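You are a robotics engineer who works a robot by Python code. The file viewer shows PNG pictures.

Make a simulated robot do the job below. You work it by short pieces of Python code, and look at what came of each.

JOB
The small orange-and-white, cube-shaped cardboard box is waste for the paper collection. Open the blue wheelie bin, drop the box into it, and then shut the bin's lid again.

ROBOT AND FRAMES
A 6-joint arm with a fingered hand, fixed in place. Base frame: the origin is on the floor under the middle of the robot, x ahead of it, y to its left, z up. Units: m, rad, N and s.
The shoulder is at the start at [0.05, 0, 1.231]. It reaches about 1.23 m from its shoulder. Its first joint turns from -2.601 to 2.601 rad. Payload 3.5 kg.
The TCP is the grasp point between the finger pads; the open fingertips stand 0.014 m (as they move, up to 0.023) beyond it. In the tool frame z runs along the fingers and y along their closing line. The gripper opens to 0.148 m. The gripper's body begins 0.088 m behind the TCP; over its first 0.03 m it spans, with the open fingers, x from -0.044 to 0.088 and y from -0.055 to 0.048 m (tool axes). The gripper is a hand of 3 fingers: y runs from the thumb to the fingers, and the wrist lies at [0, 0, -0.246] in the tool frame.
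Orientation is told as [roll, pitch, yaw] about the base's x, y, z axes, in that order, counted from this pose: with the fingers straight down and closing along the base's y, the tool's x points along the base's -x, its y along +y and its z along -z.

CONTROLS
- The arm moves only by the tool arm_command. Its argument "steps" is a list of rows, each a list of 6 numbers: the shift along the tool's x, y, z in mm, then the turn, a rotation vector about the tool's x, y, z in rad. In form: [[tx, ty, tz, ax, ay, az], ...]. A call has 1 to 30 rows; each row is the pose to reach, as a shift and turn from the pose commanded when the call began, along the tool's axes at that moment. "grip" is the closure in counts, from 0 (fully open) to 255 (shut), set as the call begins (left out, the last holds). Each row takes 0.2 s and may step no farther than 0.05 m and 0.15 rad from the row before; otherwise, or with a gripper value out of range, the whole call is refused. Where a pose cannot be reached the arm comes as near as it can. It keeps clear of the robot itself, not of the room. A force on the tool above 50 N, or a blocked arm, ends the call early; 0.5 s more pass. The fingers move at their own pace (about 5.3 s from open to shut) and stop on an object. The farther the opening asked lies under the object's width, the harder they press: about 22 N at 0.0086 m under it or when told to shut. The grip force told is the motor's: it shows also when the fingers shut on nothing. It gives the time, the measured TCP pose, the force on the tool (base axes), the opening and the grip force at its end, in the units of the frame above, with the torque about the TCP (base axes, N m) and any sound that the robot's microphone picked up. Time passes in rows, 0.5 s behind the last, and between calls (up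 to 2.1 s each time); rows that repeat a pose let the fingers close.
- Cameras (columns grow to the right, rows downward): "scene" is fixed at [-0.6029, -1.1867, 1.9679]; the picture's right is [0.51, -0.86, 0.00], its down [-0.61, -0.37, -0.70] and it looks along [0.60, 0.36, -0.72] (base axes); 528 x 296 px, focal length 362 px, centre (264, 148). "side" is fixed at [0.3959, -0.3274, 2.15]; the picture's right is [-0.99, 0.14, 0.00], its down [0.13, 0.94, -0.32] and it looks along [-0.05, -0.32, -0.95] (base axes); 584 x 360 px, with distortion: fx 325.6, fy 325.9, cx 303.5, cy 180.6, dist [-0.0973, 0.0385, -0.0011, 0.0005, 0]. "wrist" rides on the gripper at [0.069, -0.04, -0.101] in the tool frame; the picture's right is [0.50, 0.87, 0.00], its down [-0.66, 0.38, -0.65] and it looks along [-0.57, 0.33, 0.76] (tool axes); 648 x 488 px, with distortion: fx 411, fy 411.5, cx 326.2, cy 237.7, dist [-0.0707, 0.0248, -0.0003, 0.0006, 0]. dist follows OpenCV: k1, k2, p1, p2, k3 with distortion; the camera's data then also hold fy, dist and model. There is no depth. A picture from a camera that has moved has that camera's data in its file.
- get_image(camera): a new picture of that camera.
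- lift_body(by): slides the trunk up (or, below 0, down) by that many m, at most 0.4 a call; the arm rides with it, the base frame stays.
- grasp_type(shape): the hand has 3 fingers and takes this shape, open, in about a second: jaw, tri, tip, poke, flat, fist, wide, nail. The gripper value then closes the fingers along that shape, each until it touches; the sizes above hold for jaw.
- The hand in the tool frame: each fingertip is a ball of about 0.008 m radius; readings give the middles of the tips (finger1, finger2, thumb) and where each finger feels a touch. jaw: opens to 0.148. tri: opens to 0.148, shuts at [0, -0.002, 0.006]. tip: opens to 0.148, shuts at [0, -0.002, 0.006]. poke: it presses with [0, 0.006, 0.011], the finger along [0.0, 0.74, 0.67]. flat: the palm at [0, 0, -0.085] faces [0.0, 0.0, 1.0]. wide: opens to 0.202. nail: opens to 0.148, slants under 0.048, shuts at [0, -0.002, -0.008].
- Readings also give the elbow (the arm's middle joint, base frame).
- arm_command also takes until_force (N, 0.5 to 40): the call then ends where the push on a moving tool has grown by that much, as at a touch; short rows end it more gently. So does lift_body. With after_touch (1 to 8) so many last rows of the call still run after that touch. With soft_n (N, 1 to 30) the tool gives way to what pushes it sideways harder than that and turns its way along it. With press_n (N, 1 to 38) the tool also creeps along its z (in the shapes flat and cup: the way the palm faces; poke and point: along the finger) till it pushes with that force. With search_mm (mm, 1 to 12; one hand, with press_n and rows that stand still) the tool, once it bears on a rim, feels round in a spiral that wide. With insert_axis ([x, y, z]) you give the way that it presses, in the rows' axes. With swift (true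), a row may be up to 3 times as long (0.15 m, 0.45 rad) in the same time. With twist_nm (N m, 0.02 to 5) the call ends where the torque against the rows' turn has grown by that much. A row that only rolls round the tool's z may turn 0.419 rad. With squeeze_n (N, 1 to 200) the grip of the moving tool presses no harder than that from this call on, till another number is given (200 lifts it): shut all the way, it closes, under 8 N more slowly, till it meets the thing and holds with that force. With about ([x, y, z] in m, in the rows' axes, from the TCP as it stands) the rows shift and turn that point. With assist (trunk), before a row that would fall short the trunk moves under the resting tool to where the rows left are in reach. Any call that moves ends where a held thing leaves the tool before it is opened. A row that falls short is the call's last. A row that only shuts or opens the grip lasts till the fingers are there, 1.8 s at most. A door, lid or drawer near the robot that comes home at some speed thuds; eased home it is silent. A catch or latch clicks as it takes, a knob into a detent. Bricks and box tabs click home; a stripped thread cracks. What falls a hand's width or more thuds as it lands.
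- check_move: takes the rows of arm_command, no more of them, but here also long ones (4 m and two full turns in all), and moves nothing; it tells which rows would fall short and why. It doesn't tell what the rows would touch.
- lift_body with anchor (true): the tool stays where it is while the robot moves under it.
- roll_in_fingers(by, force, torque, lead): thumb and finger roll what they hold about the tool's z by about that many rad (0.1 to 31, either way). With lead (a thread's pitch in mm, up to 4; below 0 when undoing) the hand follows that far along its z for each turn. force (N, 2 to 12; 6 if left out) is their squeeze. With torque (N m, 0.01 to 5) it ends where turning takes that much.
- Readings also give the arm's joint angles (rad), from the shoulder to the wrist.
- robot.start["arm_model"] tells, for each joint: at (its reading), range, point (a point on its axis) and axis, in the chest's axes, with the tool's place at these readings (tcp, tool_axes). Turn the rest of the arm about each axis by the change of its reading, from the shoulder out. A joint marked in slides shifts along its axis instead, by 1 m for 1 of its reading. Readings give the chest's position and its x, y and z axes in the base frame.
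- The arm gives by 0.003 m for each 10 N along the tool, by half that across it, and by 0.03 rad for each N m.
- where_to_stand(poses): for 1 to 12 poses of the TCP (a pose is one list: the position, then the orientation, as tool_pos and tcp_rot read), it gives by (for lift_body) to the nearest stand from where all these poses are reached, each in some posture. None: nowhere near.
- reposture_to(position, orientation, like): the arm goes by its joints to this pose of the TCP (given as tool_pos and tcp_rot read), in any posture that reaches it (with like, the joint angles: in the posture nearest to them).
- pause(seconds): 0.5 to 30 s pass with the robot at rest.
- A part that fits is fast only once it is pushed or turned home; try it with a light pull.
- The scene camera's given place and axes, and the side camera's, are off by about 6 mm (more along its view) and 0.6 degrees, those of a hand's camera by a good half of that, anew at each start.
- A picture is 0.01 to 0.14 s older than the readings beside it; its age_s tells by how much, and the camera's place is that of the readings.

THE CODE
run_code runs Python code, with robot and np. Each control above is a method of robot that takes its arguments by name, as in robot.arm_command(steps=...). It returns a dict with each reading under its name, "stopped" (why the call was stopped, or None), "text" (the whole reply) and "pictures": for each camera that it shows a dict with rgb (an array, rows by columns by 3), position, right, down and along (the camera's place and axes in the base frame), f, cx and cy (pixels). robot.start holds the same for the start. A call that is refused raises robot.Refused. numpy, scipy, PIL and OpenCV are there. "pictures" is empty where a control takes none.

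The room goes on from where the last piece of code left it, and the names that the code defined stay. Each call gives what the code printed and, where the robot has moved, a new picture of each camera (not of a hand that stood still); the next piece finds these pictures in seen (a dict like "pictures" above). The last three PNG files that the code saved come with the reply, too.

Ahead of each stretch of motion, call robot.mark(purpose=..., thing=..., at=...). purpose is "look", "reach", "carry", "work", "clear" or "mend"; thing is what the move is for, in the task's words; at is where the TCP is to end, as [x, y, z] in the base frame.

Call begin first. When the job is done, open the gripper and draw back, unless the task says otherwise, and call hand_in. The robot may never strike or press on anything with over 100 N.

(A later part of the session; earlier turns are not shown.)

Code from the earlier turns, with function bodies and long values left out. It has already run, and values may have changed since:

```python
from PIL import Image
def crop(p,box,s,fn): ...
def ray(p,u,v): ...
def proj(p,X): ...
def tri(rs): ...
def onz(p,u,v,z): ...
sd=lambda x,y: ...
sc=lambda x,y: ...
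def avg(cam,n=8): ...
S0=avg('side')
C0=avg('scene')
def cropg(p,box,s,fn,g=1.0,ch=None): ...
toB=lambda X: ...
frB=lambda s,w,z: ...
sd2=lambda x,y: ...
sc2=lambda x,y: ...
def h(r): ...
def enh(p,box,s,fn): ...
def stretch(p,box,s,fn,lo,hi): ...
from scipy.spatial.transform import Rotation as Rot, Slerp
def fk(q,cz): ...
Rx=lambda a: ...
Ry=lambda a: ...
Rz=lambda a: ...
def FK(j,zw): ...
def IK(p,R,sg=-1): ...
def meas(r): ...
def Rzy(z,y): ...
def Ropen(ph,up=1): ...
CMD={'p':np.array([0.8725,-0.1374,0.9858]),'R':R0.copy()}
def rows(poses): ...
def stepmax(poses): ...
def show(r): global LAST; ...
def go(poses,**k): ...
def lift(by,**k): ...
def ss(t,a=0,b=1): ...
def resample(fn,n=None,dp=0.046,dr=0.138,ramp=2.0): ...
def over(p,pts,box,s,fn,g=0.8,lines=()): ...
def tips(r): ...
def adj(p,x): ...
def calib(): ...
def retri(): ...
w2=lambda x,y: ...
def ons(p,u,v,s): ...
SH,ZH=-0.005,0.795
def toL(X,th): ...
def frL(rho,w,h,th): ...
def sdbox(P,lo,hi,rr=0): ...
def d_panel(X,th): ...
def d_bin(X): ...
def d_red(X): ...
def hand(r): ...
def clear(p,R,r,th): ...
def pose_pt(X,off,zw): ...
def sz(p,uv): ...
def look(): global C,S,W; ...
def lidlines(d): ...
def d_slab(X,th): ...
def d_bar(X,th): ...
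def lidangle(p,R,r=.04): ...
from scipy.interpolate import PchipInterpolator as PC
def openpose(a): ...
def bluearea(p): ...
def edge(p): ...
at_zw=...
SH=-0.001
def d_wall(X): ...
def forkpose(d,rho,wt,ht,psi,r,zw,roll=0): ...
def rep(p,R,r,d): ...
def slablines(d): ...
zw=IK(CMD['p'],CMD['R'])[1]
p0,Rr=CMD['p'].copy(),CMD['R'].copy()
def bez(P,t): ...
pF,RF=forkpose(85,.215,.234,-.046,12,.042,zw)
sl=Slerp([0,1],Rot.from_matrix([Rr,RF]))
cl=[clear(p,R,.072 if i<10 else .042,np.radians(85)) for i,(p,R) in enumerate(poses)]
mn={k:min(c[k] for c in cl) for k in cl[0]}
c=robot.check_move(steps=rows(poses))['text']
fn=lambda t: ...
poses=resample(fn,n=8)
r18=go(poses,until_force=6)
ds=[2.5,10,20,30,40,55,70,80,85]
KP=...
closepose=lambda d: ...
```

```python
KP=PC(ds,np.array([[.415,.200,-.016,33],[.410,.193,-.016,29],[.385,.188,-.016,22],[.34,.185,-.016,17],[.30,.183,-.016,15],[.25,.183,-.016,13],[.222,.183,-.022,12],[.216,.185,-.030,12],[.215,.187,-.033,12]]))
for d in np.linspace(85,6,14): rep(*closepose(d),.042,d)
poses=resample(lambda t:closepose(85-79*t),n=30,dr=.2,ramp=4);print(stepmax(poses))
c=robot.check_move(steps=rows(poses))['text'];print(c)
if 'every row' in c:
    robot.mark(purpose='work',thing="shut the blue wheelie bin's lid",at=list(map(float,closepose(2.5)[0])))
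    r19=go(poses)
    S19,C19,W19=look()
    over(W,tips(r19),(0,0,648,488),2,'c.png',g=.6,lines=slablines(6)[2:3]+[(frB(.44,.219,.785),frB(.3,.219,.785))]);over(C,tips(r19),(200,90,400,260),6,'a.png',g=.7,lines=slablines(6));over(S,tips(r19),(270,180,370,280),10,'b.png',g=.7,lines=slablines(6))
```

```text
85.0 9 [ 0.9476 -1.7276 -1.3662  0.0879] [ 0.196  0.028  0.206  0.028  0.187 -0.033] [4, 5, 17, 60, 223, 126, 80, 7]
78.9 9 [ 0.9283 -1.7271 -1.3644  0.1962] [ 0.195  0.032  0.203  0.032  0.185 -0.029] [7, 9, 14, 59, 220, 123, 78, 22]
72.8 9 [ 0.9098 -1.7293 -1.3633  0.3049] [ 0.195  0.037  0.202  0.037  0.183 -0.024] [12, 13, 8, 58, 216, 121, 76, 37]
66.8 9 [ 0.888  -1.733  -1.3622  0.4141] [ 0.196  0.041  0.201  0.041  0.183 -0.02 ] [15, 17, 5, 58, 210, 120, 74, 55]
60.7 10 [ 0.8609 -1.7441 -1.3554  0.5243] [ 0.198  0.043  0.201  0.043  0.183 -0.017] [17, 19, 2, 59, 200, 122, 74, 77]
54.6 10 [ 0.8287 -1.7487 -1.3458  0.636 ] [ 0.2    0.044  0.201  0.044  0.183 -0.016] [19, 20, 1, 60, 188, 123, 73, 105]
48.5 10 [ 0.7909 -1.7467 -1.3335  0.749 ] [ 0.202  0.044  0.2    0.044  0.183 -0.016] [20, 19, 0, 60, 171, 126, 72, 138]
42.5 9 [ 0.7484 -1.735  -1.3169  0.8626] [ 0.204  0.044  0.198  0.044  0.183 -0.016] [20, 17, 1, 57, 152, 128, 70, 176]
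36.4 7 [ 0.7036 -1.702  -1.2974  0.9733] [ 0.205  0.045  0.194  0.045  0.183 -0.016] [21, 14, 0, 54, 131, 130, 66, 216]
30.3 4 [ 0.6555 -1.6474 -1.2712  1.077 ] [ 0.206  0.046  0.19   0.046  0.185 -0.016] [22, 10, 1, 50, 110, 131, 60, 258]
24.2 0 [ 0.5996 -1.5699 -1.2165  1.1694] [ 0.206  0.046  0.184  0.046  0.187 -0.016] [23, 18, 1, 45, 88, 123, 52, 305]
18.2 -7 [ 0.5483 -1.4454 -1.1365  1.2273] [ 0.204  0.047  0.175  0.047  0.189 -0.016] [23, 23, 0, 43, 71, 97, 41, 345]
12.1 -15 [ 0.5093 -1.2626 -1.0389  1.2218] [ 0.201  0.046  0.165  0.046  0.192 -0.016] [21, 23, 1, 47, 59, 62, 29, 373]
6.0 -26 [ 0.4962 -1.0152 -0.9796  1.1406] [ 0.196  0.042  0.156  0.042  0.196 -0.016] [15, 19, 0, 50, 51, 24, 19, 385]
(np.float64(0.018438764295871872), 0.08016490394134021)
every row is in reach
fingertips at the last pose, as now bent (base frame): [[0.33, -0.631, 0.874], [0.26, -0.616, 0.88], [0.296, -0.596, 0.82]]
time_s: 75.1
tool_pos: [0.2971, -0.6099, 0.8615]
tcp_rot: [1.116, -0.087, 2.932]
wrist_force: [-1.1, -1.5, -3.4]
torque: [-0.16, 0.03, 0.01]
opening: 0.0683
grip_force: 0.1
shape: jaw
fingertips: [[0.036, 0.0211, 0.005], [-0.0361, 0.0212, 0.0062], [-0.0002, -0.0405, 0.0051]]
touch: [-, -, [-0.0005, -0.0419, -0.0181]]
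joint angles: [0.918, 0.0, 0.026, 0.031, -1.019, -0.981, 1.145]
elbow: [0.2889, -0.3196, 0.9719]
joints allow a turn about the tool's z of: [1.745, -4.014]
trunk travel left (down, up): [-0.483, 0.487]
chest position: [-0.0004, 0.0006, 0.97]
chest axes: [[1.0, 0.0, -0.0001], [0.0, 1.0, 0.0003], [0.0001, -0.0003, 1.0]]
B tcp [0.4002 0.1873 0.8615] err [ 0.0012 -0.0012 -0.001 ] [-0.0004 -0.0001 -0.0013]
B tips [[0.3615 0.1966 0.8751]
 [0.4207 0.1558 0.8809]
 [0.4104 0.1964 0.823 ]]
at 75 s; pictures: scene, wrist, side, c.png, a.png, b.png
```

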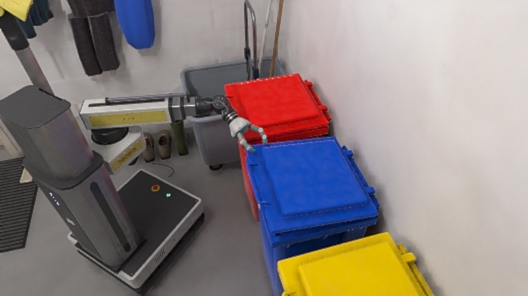

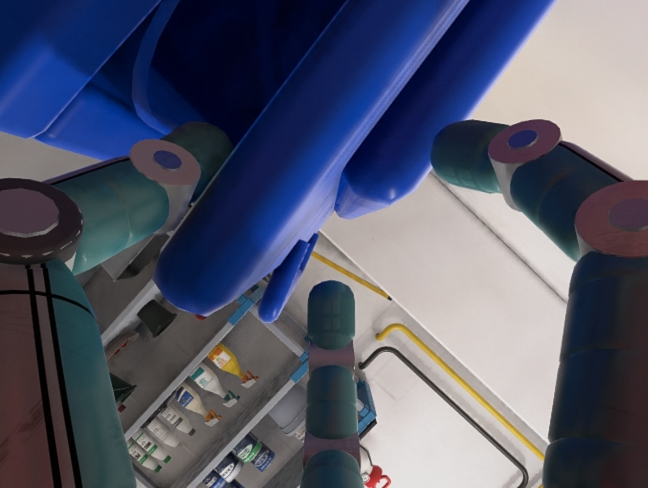

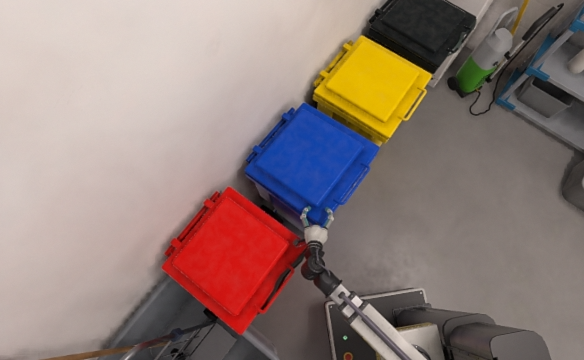

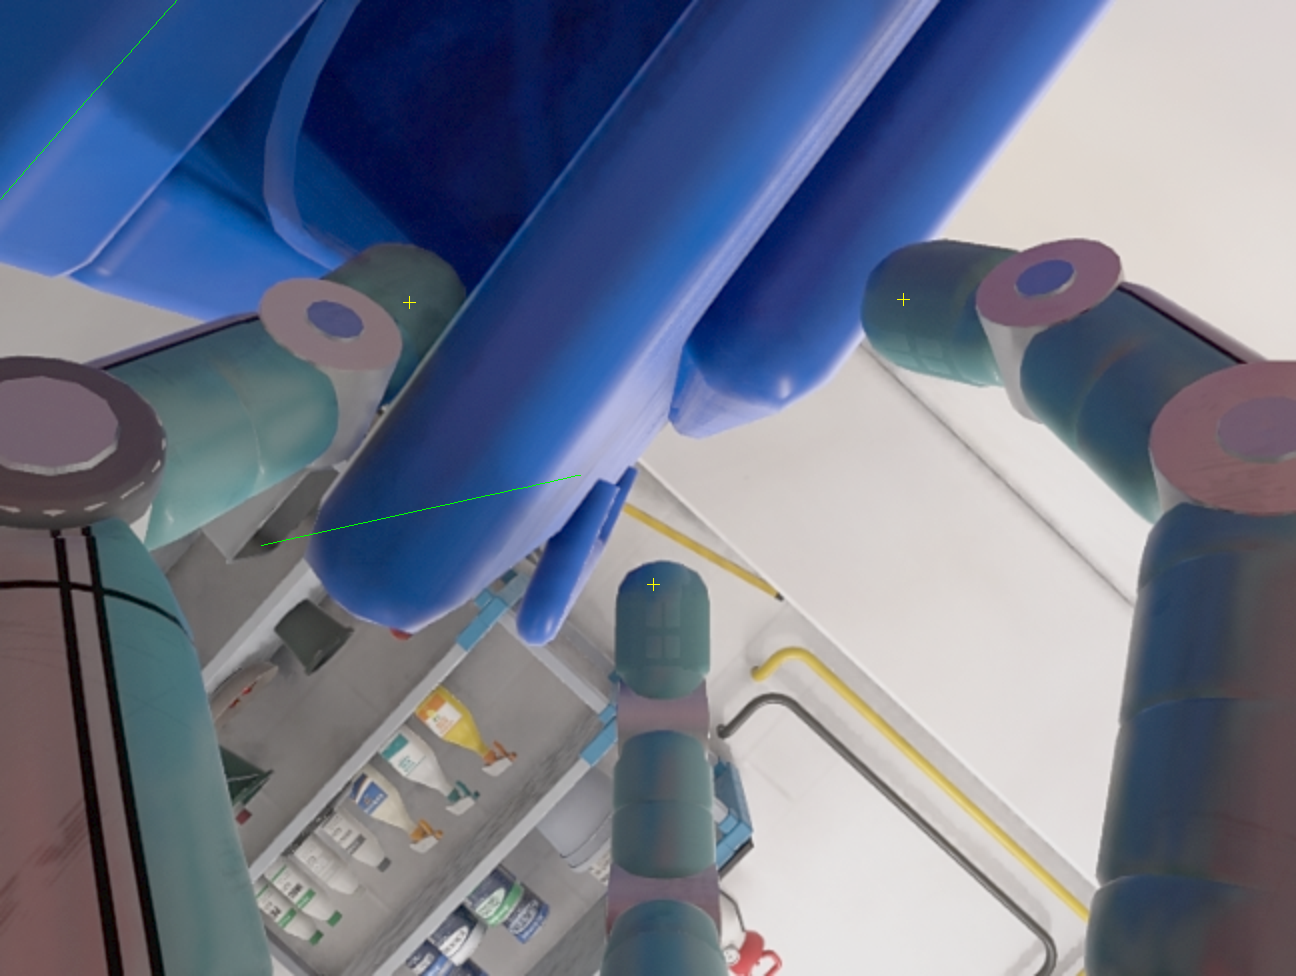

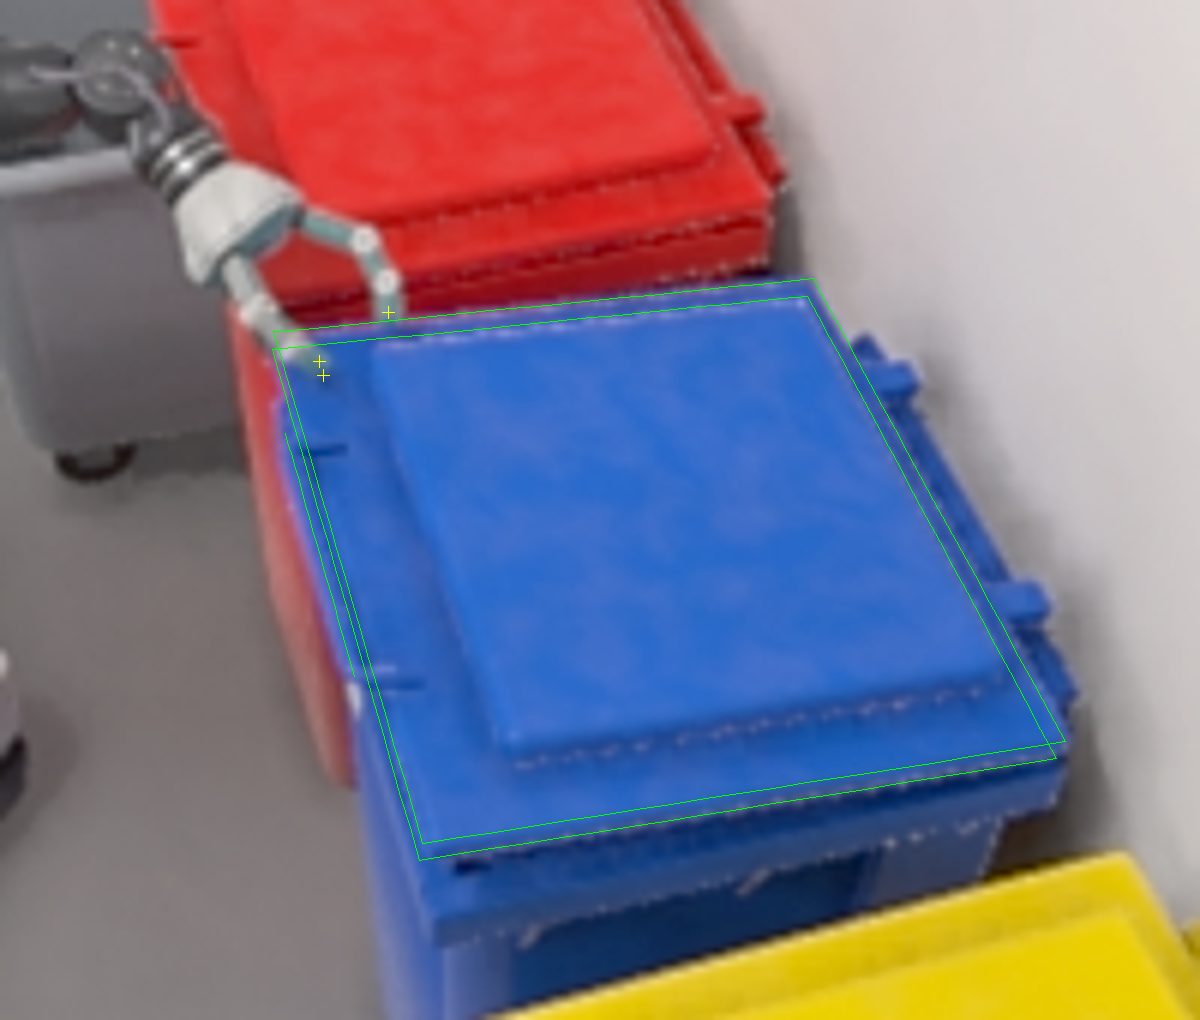

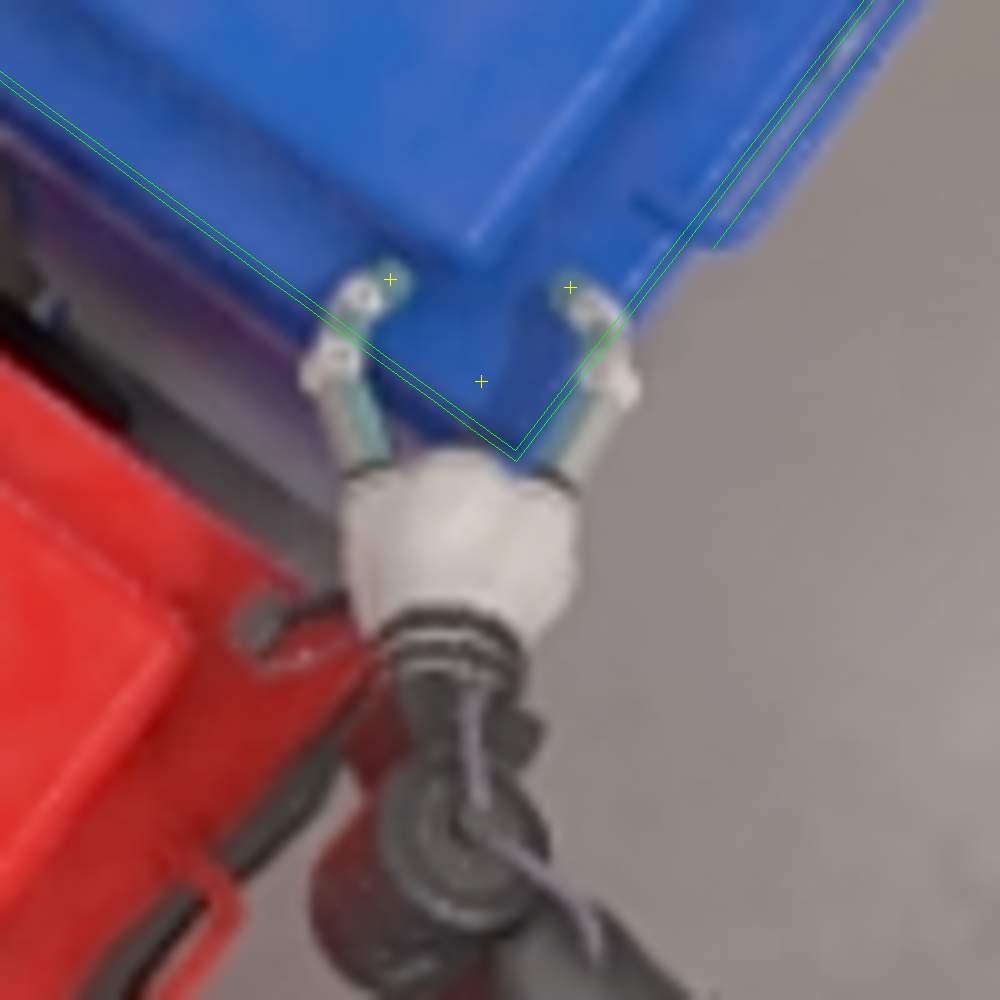

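```python
b=toB(CMD['p']+CMD['R']@[0,-.042,.006]);print(b)
K2=PC([0,.5,.68,.82,1],np.array([[b[0],b[1],b[2],KP(6)[3],-6],[.418,.210,.7985,34,-2],[.422,.221,.7945,35,-1],[.425,.230,.7905,35,0],[.430,.246,.793,35,0]]))
def fn(t):
    s,w,z,psi,ro=K2(t);return forkpose(0,s-SH,w,z-ZH,psi,.042,zw,roll=ro)
poses=resample(fn,n=14);print(stepmax(poses))
for p,R in poses: print(toB(p+R@[0,-.042,.006]),IK(p,R)[0][1].round(3),clear(p,R,.042,0))
c=robot.check_move(steps=rows(poses))['text'];print(c)
if 'every row' in c and min(clear(p,R,.042,0)['red'] for p,R in poses)>=12:
    r20=go(poses,until_force=12)
    S20,C20,W20=look()
    over(W,tips(r20),(0,0,648,488),2,'c.png',g=.6)
```

```text
[0.412  0.1963 0.8223]
(np.float64(0.0070256188238239335), 0.021092907099048104)
[0.4121 0.1964 0.8213] 0.496 {'f1': 39, 'f2': 54, 'th': -2, 'body': 73, 'bar': 74, 'bin': 23, 'red': 19, 'wall': 385}
[0.4124 0.1968 0.8183] 0.496 {'f1': 36, 'f2': 51, 'th': -5, 'body': 72, 'bar': 72, 'bin': 20, 'red': 19, 'wall': 385}
[0.4129 0.1978 0.8143] 0.496 {'f1': 33, 'f2': 48, 'th': -8, 'body': 70, 'bar': 68, 'bin': 16, 'red': 18, 'wall': 385}
[0.4137 0.1994 0.8104] 0.496 {'f1': 30, 'f2': 45, 'th': -11, 'body': 69, 'bar': 66, 'bin': 13, 'red': 17, 'wall': 386}
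[0.4147 0.2017 0.8067] 0.495 {'f1': 28, 'f2': 43, 'th': -13, 'body': 69, 'bar': 64, 'bin': 10, 'red': 16, 'wall': 386}
[0.4159 0.2048 0.803 ] 0.494 {'f1': 27, 'f2': 40, 'th': -16, 'body': 69, 'bar': 62, 'bin': 6, 'red': 15, 'wall': 388}
[0.4175 0.2087 0.7994] 0.492 {'f1': 27, 'f2': 35, 'th': -19, 'body': 70, 'bar': 62, 'bin': 5, 'red': 14, 'wall': 389}
[0.4197 0.2145 0.7966] 0.489 {'f1': 30, 'f2': 31, 'th': -13, 'body': 73, 'bar': 64, 'bin': 3, 'red': 13, 'wall': 391}
[0.4221 0.2212 0.7944] 0.486 {'f1': 28, 'f2': 29, 'th': -6, 'body': 78, 'bar': 67, 'bin': 1, 'red': 13, 'wall': 394}
[0.4239 0.2266 0.7914] 0.485 {'f1': 25, 'f2': 25, 'th': -1, 'body': 80, 'bar': 69, 'bin': 1, 'red': 13, 'wall': 395}
[0.4261 0.2333 0.7906] 0.482 {'f1': 25, 'f2': 24, 'th': 6, 'body': 85, 'bar': 74, 'bin': 7, 'red': 14, 'wall': 398}
[0.4281 0.2399 0.7913] 0.479 {'f1': 28, 'f2': 24, 'th': 12, 'body': 91, 'bar': 80, 'bin': 13, 'red': 14, 'wall': 400}
[0.4295 0.2445 0.7925] 0.476 {'f1': 32, 'f2': 26, 'th': 17, 'body': 96, 'bar': 85, 'bin': 18, 'red': 11, 'wall': 401}
[0.43  0.246 0.793] 0.475 {'f1': 33, 'f2': 26, 'th': 19, 'body': 97, 'bar': 86, 'bin': 20, 'red': 10, 'wall': 402}
every row is in reach
fingertips at the last pose, as now bent (base frame): [[0.348, -0.59, 0.843], [0.277, -0.576, 0.843], [0.319, -0.548, 0.792]]
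at 75 s; pictures: scene, wrist, side
```

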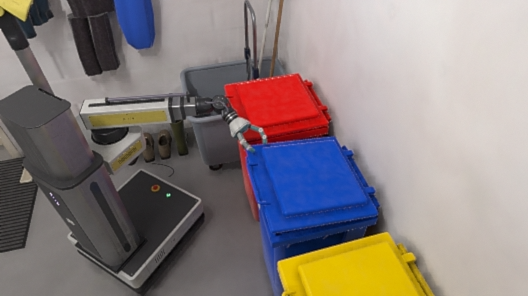

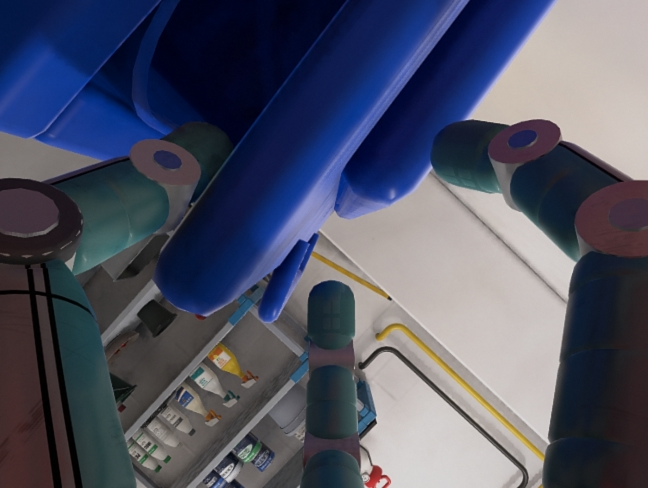

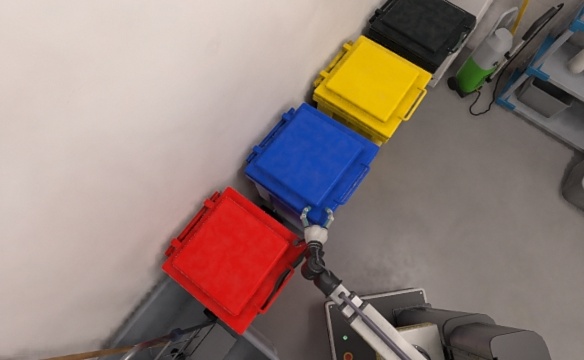

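```python
K2=PC([0,.5,.68,.82,1],np.array([[b[0],b[1],b[2],KP(6)[3],-6],[.419,.210,.7985,35,2],[.423,.221,.795,37,5],[.426,.230,.791,38,7],[.430,.245,.793,39,9]]))
poses=resample(fn,n=14);print(stepmax(poses))
cl=[clear(p,R,.042,0) for p,R in poses];mn={k:min(c[k] for c in cl) for k in cl[0]};print(mn)
c=robot.check_move(steps=rows(poses))['text'];print(c)
if 'every row' in c and mn['red']>=15:
    r20=go(poses,until_force=12)
    S20,C20,W20=look()
    over(W,tips(r20),(0,0,648,488),2,'c.png',g=.6)
    Image.fromarray(np.hstack([C0['rgb'][110:260,230:400],C['rgb'][110:260,230:400]])).resize((1700,750),Image.BICUBIC).save('a.png')
```

```text
(np.float64(0.008342438596688347), 0.025074515605704194)
{'f1': 26, 'f2': 20, 'th': -18, 'body': 69, 'bar': 58, 'bin': 1, 'red': 12, 'wall': 385}
every row is in reach
fingertips at the last pose, as now bent (base frame): [[0.339, -0.59, 0.847], [0.269, -0.575, 0.838], [0.318, -0.548, 0.792]]
at 75 s; pictures: scene, wrist, side
```

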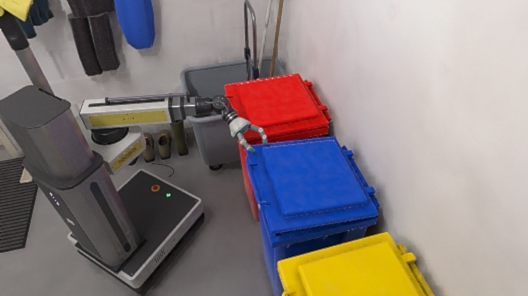

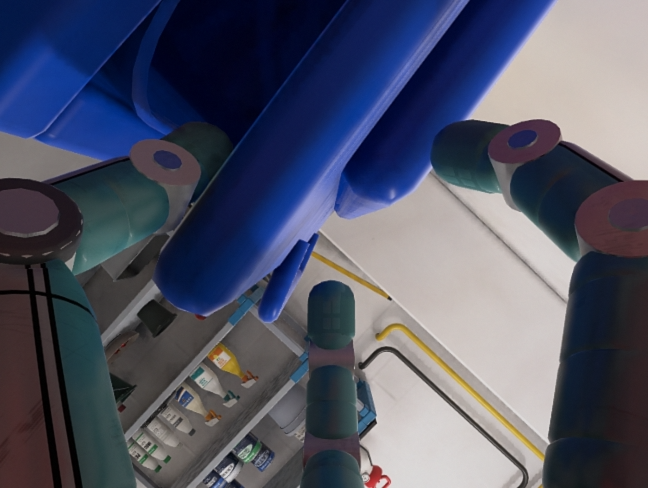

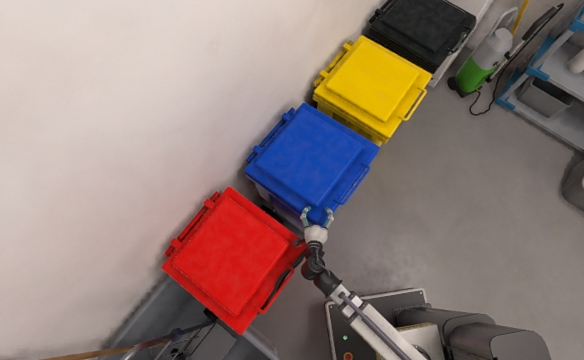

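```python
for p,R in poses[::2]+poses[-1:]:
    o=[]
    for k,(P,rad) in hand(.042).items():
        X=p+P@R.T;d=d_red(X)-rad;i=d.argmin()
        if k in('th','body'):o.append((k,int(i),round(float(d[i]),3),toB(X[i])))
    print(o)
```

```text
[('th', 3, 0.057, array([0.4415, 0.2432, 0.8405])), ('body', 4, 0.019, array([0.4035, 0.3255, 0.8645]))]
[('th', 3, 0.054, array([0.4427, 0.2438, 0.835 ])), ('body', 4, 0.019, array([0.4047, 0.325 , 0.8628]))]
[('th', 3, 0.05, array([0.4448, 0.2466, 0.8295])), ('body', 4, 0.018, array([0.407 , 0.3263, 0.8616]))]
[('th', 3, 0.044, array([0.4478, 0.2514, 0.825 ])), ('body', 4, 0.018, array([0.4106, 0.3295, 0.8614]))]
[('th', 3, 0.035, array([0.4524, 0.2598, 0.8221])), ('body', 4, 0.019, array([0.4165, 0.3364, 0.8627]))]
[('th', 3, 0.025, array([0.4567, 0.2702, 0.8186])), ('body', 4, 0.021, array([0.4213, 0.3447, 0.8633]))]
[('th', 4, 0.014, array([0.4576, 0.2815, 0.8082])), ('body', 4, 0.027, array([0.4267, 0.3579, 0.8662]))]
[('th', 4, 0.012, array([0.4581, 0.2834, 0.8087])), ('body', 4, 0.028, array([0.4275, 0.3598, 0.8667]))]
at 75 s; pictures: none, as the robot has not moved
```

```python
r20=go(poses,until_force=12)
S20,C20,W20=look()
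over(W,tips(r20),(0,0,648,488),2,'c.png',g=.6)
Image.fromarray(np.hstack([C0['rgb'][110:260,230:400],C['rgb'][110:260,230:400]])).resize((1700,750),Image.BICUBIC).save('a.png')
```

```text
time_s: 78.7
tool_pos: [0.309, -0.5671, 0.8287]
tcp_rot: [0.958, 0.127, 2.933]
wrist_force: [-0.1, 0.4, -0.9]
torque: [0.01, 0.0, -0.05]
opening: 0.0677
grip_force: 0.1
shape: jaw
fingertips: [[0.036, 0.0211, 0.005], [-0.0361, 0.0212, 0.0062], [0.0006, -0.0413, 0.0062]]
joint angles: [0.913, 0.0, 0.01, 0.014, -0.791, -0.944, 1.201]
elbow: [0.2742, -0.288, 0.9701]
joints allow a turn about the tool's z of: [1.745, -4.189]
trunk travel left (down, up): [-0.483, 0.487]
chest position: [0.0004, 0.0003, 0.9681]
chest axes: [[1.0, 0.0, 0.0], [0.0, 1.0, 0.0], [0.0, 0.0, 1.0]]
heard: thud
B tcp [0.4224 0.2258 0.8287] err [ 0.0003 -0.0011 -0.0018] [ 0.0033  0.0033 -0.0014]
B tips [[0.3853 0.2311 0.8475]
 [0.4441 0.1906 0.8378]
 [0.4284 0.2443 0.7917]]
at 79 s; pictures: scene, wrist, side, c.png, a.png
```

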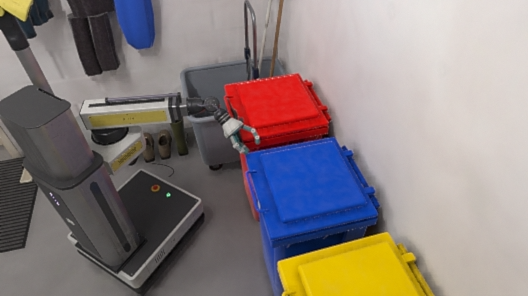

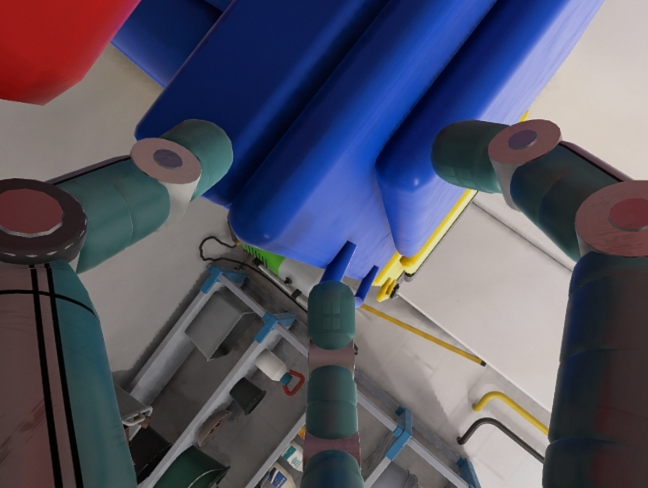

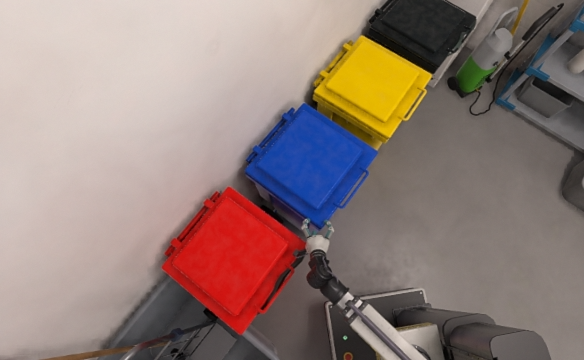

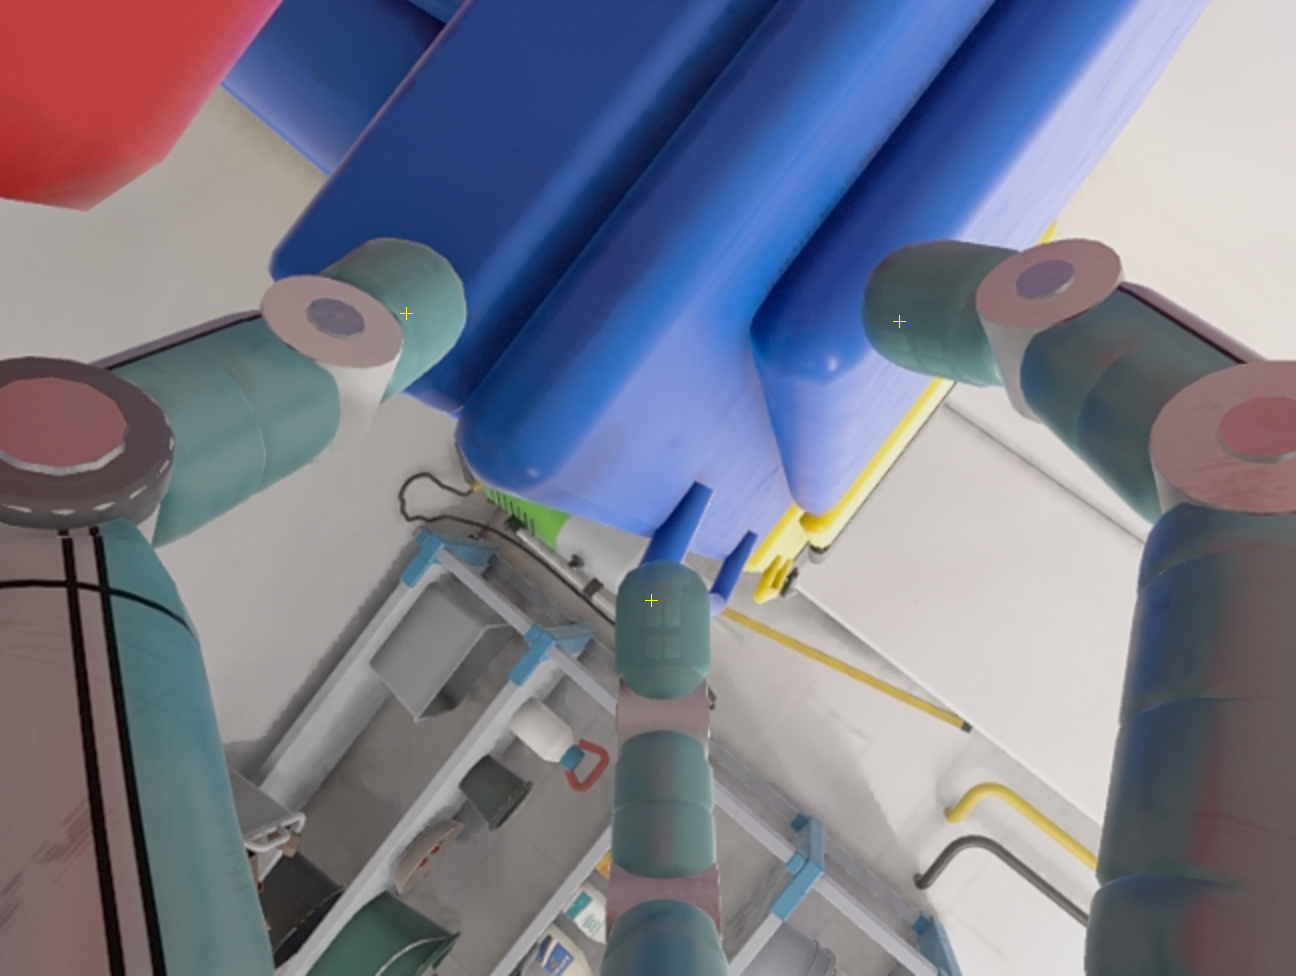

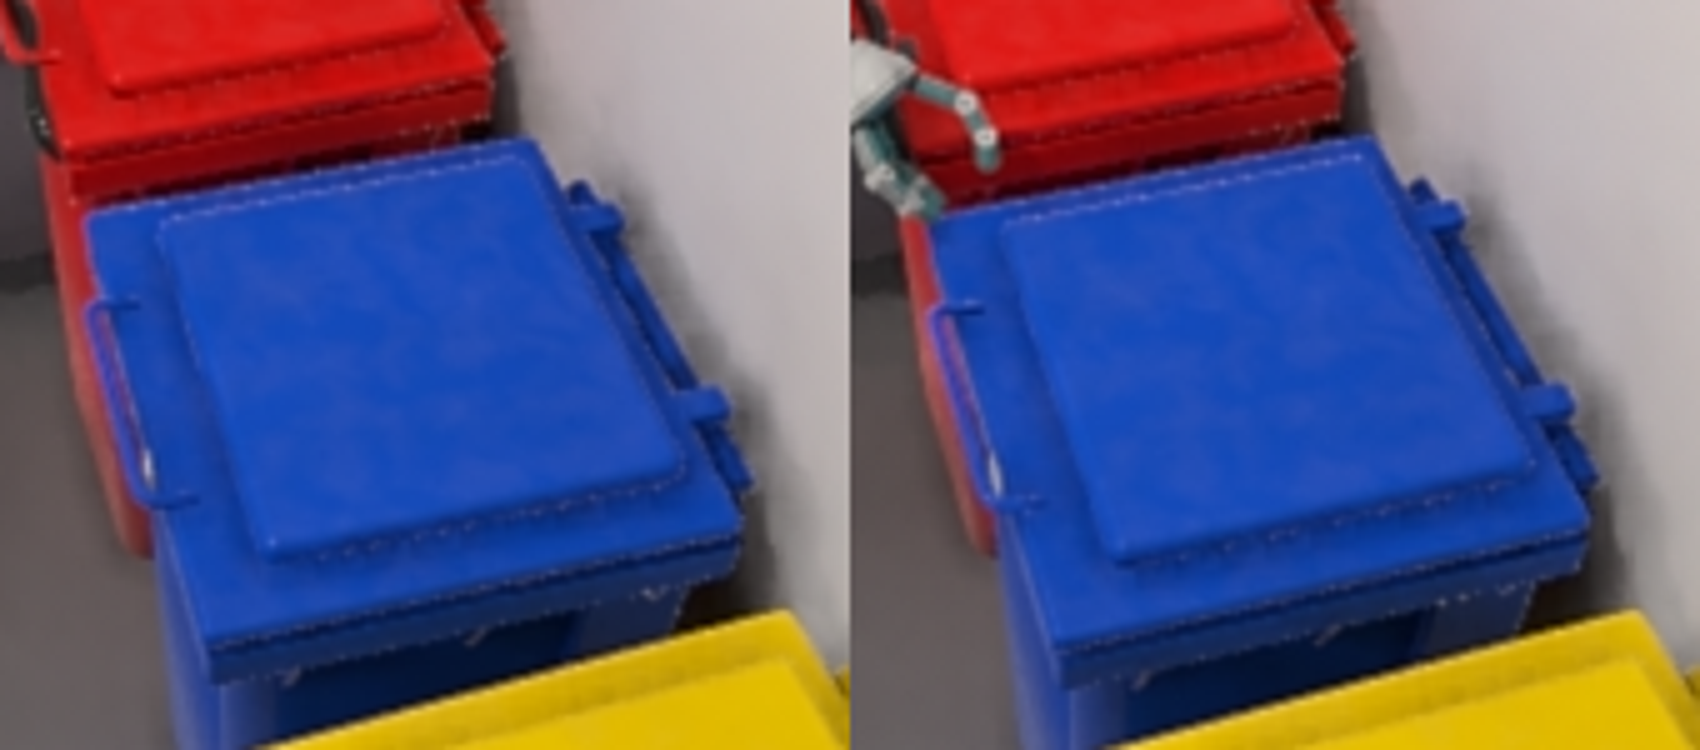

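```python
b=toB(CMD['p']+CMD['R']@[0,-.042,.006])
K2=PC([0,.3,1],np.array([[b[0],b[1],b[2],39,9],[.425,.245,.86,36,6],[.405,.24,1.0,33,0]]))
poses=resample(fn,n=15,ramp=1.5);print(stepmax(poses),min(IK(p,R)[0][1] for p,R in poses))
cl=[clear(p,R,min(.082,.042+.0028*(i+3)),0) for i,(p,R) in enumerate(poses)];mn={k:min(c[k] for c in cl) for k in cl[0]};print(mn,cl[-1])
c=robot.check_move(steps=rows(poses))['text'];print(c)
if 'every row' in c and min(mn.values())>=10:
    robot.mark(purpose='clear',thing="blue wheelie bin's lid",at=list(map(float,poses[-1][0])))
    r21=go(poses,grip=0)
    look()
    Image.fromarray(np.hstack([S0['rgb'][20:340,150:450],S['rgb'][20:340,150:450]])).resize((1800,960),Image.BICUBIC).save('a.png')
```

```text
(np.float64(0.016103879280278576), 0.06607666158075386) 0.44514762597436336
{'f1': 44, 'f2': 30, 'th': 22, 'body': 97, 'bar': 75, 'bin': 22, 'red': 11, 'wall': 385} {'f1': 240, 'f2': 232, 'th': 134, 'body': 186, 'bar': 186, 'bin': 167, 'red': 103, 'wall': 385}
every row is in reach
fingertips at the last pose, as now bent (base frame): [[0.371, -0.561, 1.059], [0.301, -0.545, 1.059], [0.332, -0.57, 0.998]]
time_s: 81.9
tool_pos: [0.3347, -0.5522, 1.0363]
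tcp_rot: [1.851, -0.002, 2.928]
wrist_force: [-0.8, -0.1, 0.4]
torque: [-0.01, -0.02, 0.01]
opening: 0.1473
grip_force: 0.0
shape: jaw
fingertips: [[0.0711, 0.0417, 0.0056], [-0.0718, 0.0405, 0.0062], [-0.0005, -0.0816, 0.0062]]
joint angles: [0.763, 0.0, 0.01, 0.014, -1.895, -1.045, 1.737]
elbow: [0.3151, -0.2521, 0.9696]
joints allow a turn about the tool's z of: [1.222, -4.712]
trunk travel left (down, up): [-0.483, 0.487]
chest position: [0.0004, 0.0003, 0.9681]
chest axes: [[1.0, 0.0, 0.0], [0.0, 1.0, 0.0], [0.0, 0.0, 1.0]]
B tcp [0.4151 0.2546 1.0363] err [-0.0005  0.0004 -0.0024] [0.0029 0.0014 0.007 ]
B tips [[0.3591 0.2989 1.0778]
 [0.4779 0.2195 1.0771]
 [0.4    0.2304 0.9596]]
at 82 s; pictures: scene, wrist, side, a.png
```

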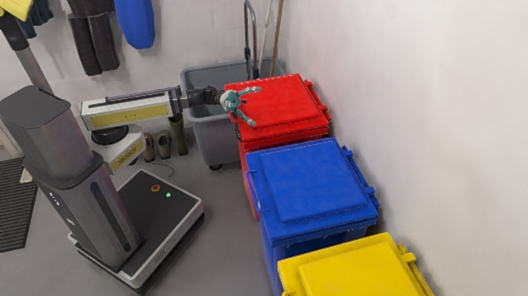

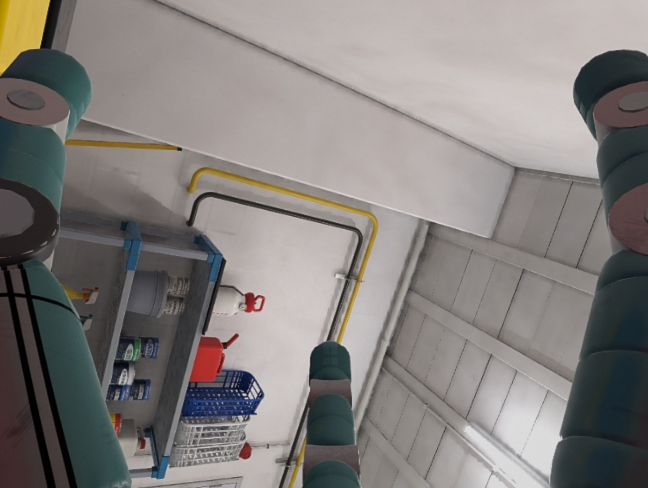

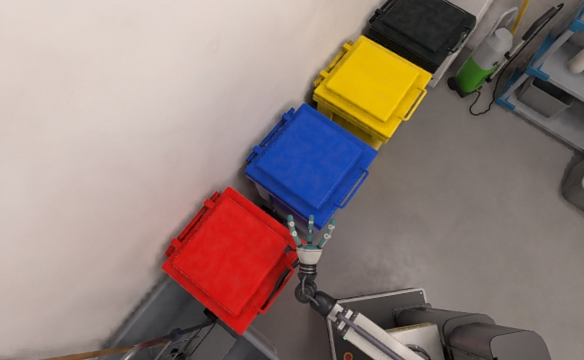

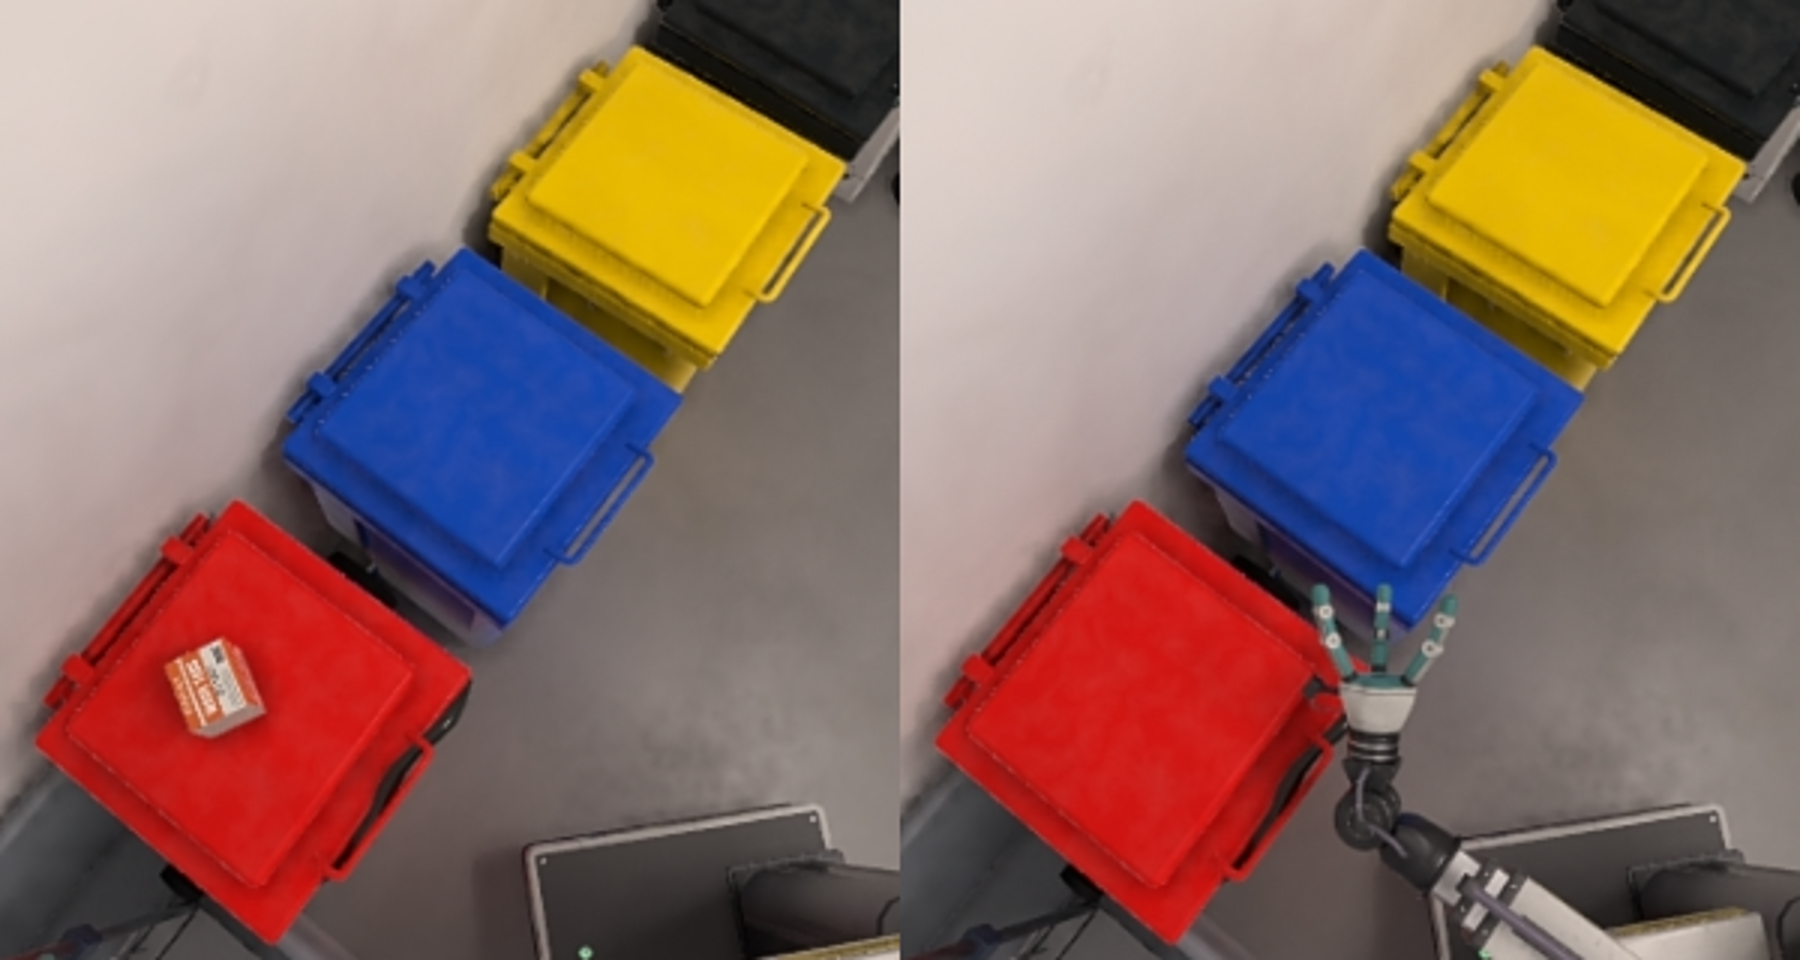

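Request:
hand_in()

```text
Handed in.
```

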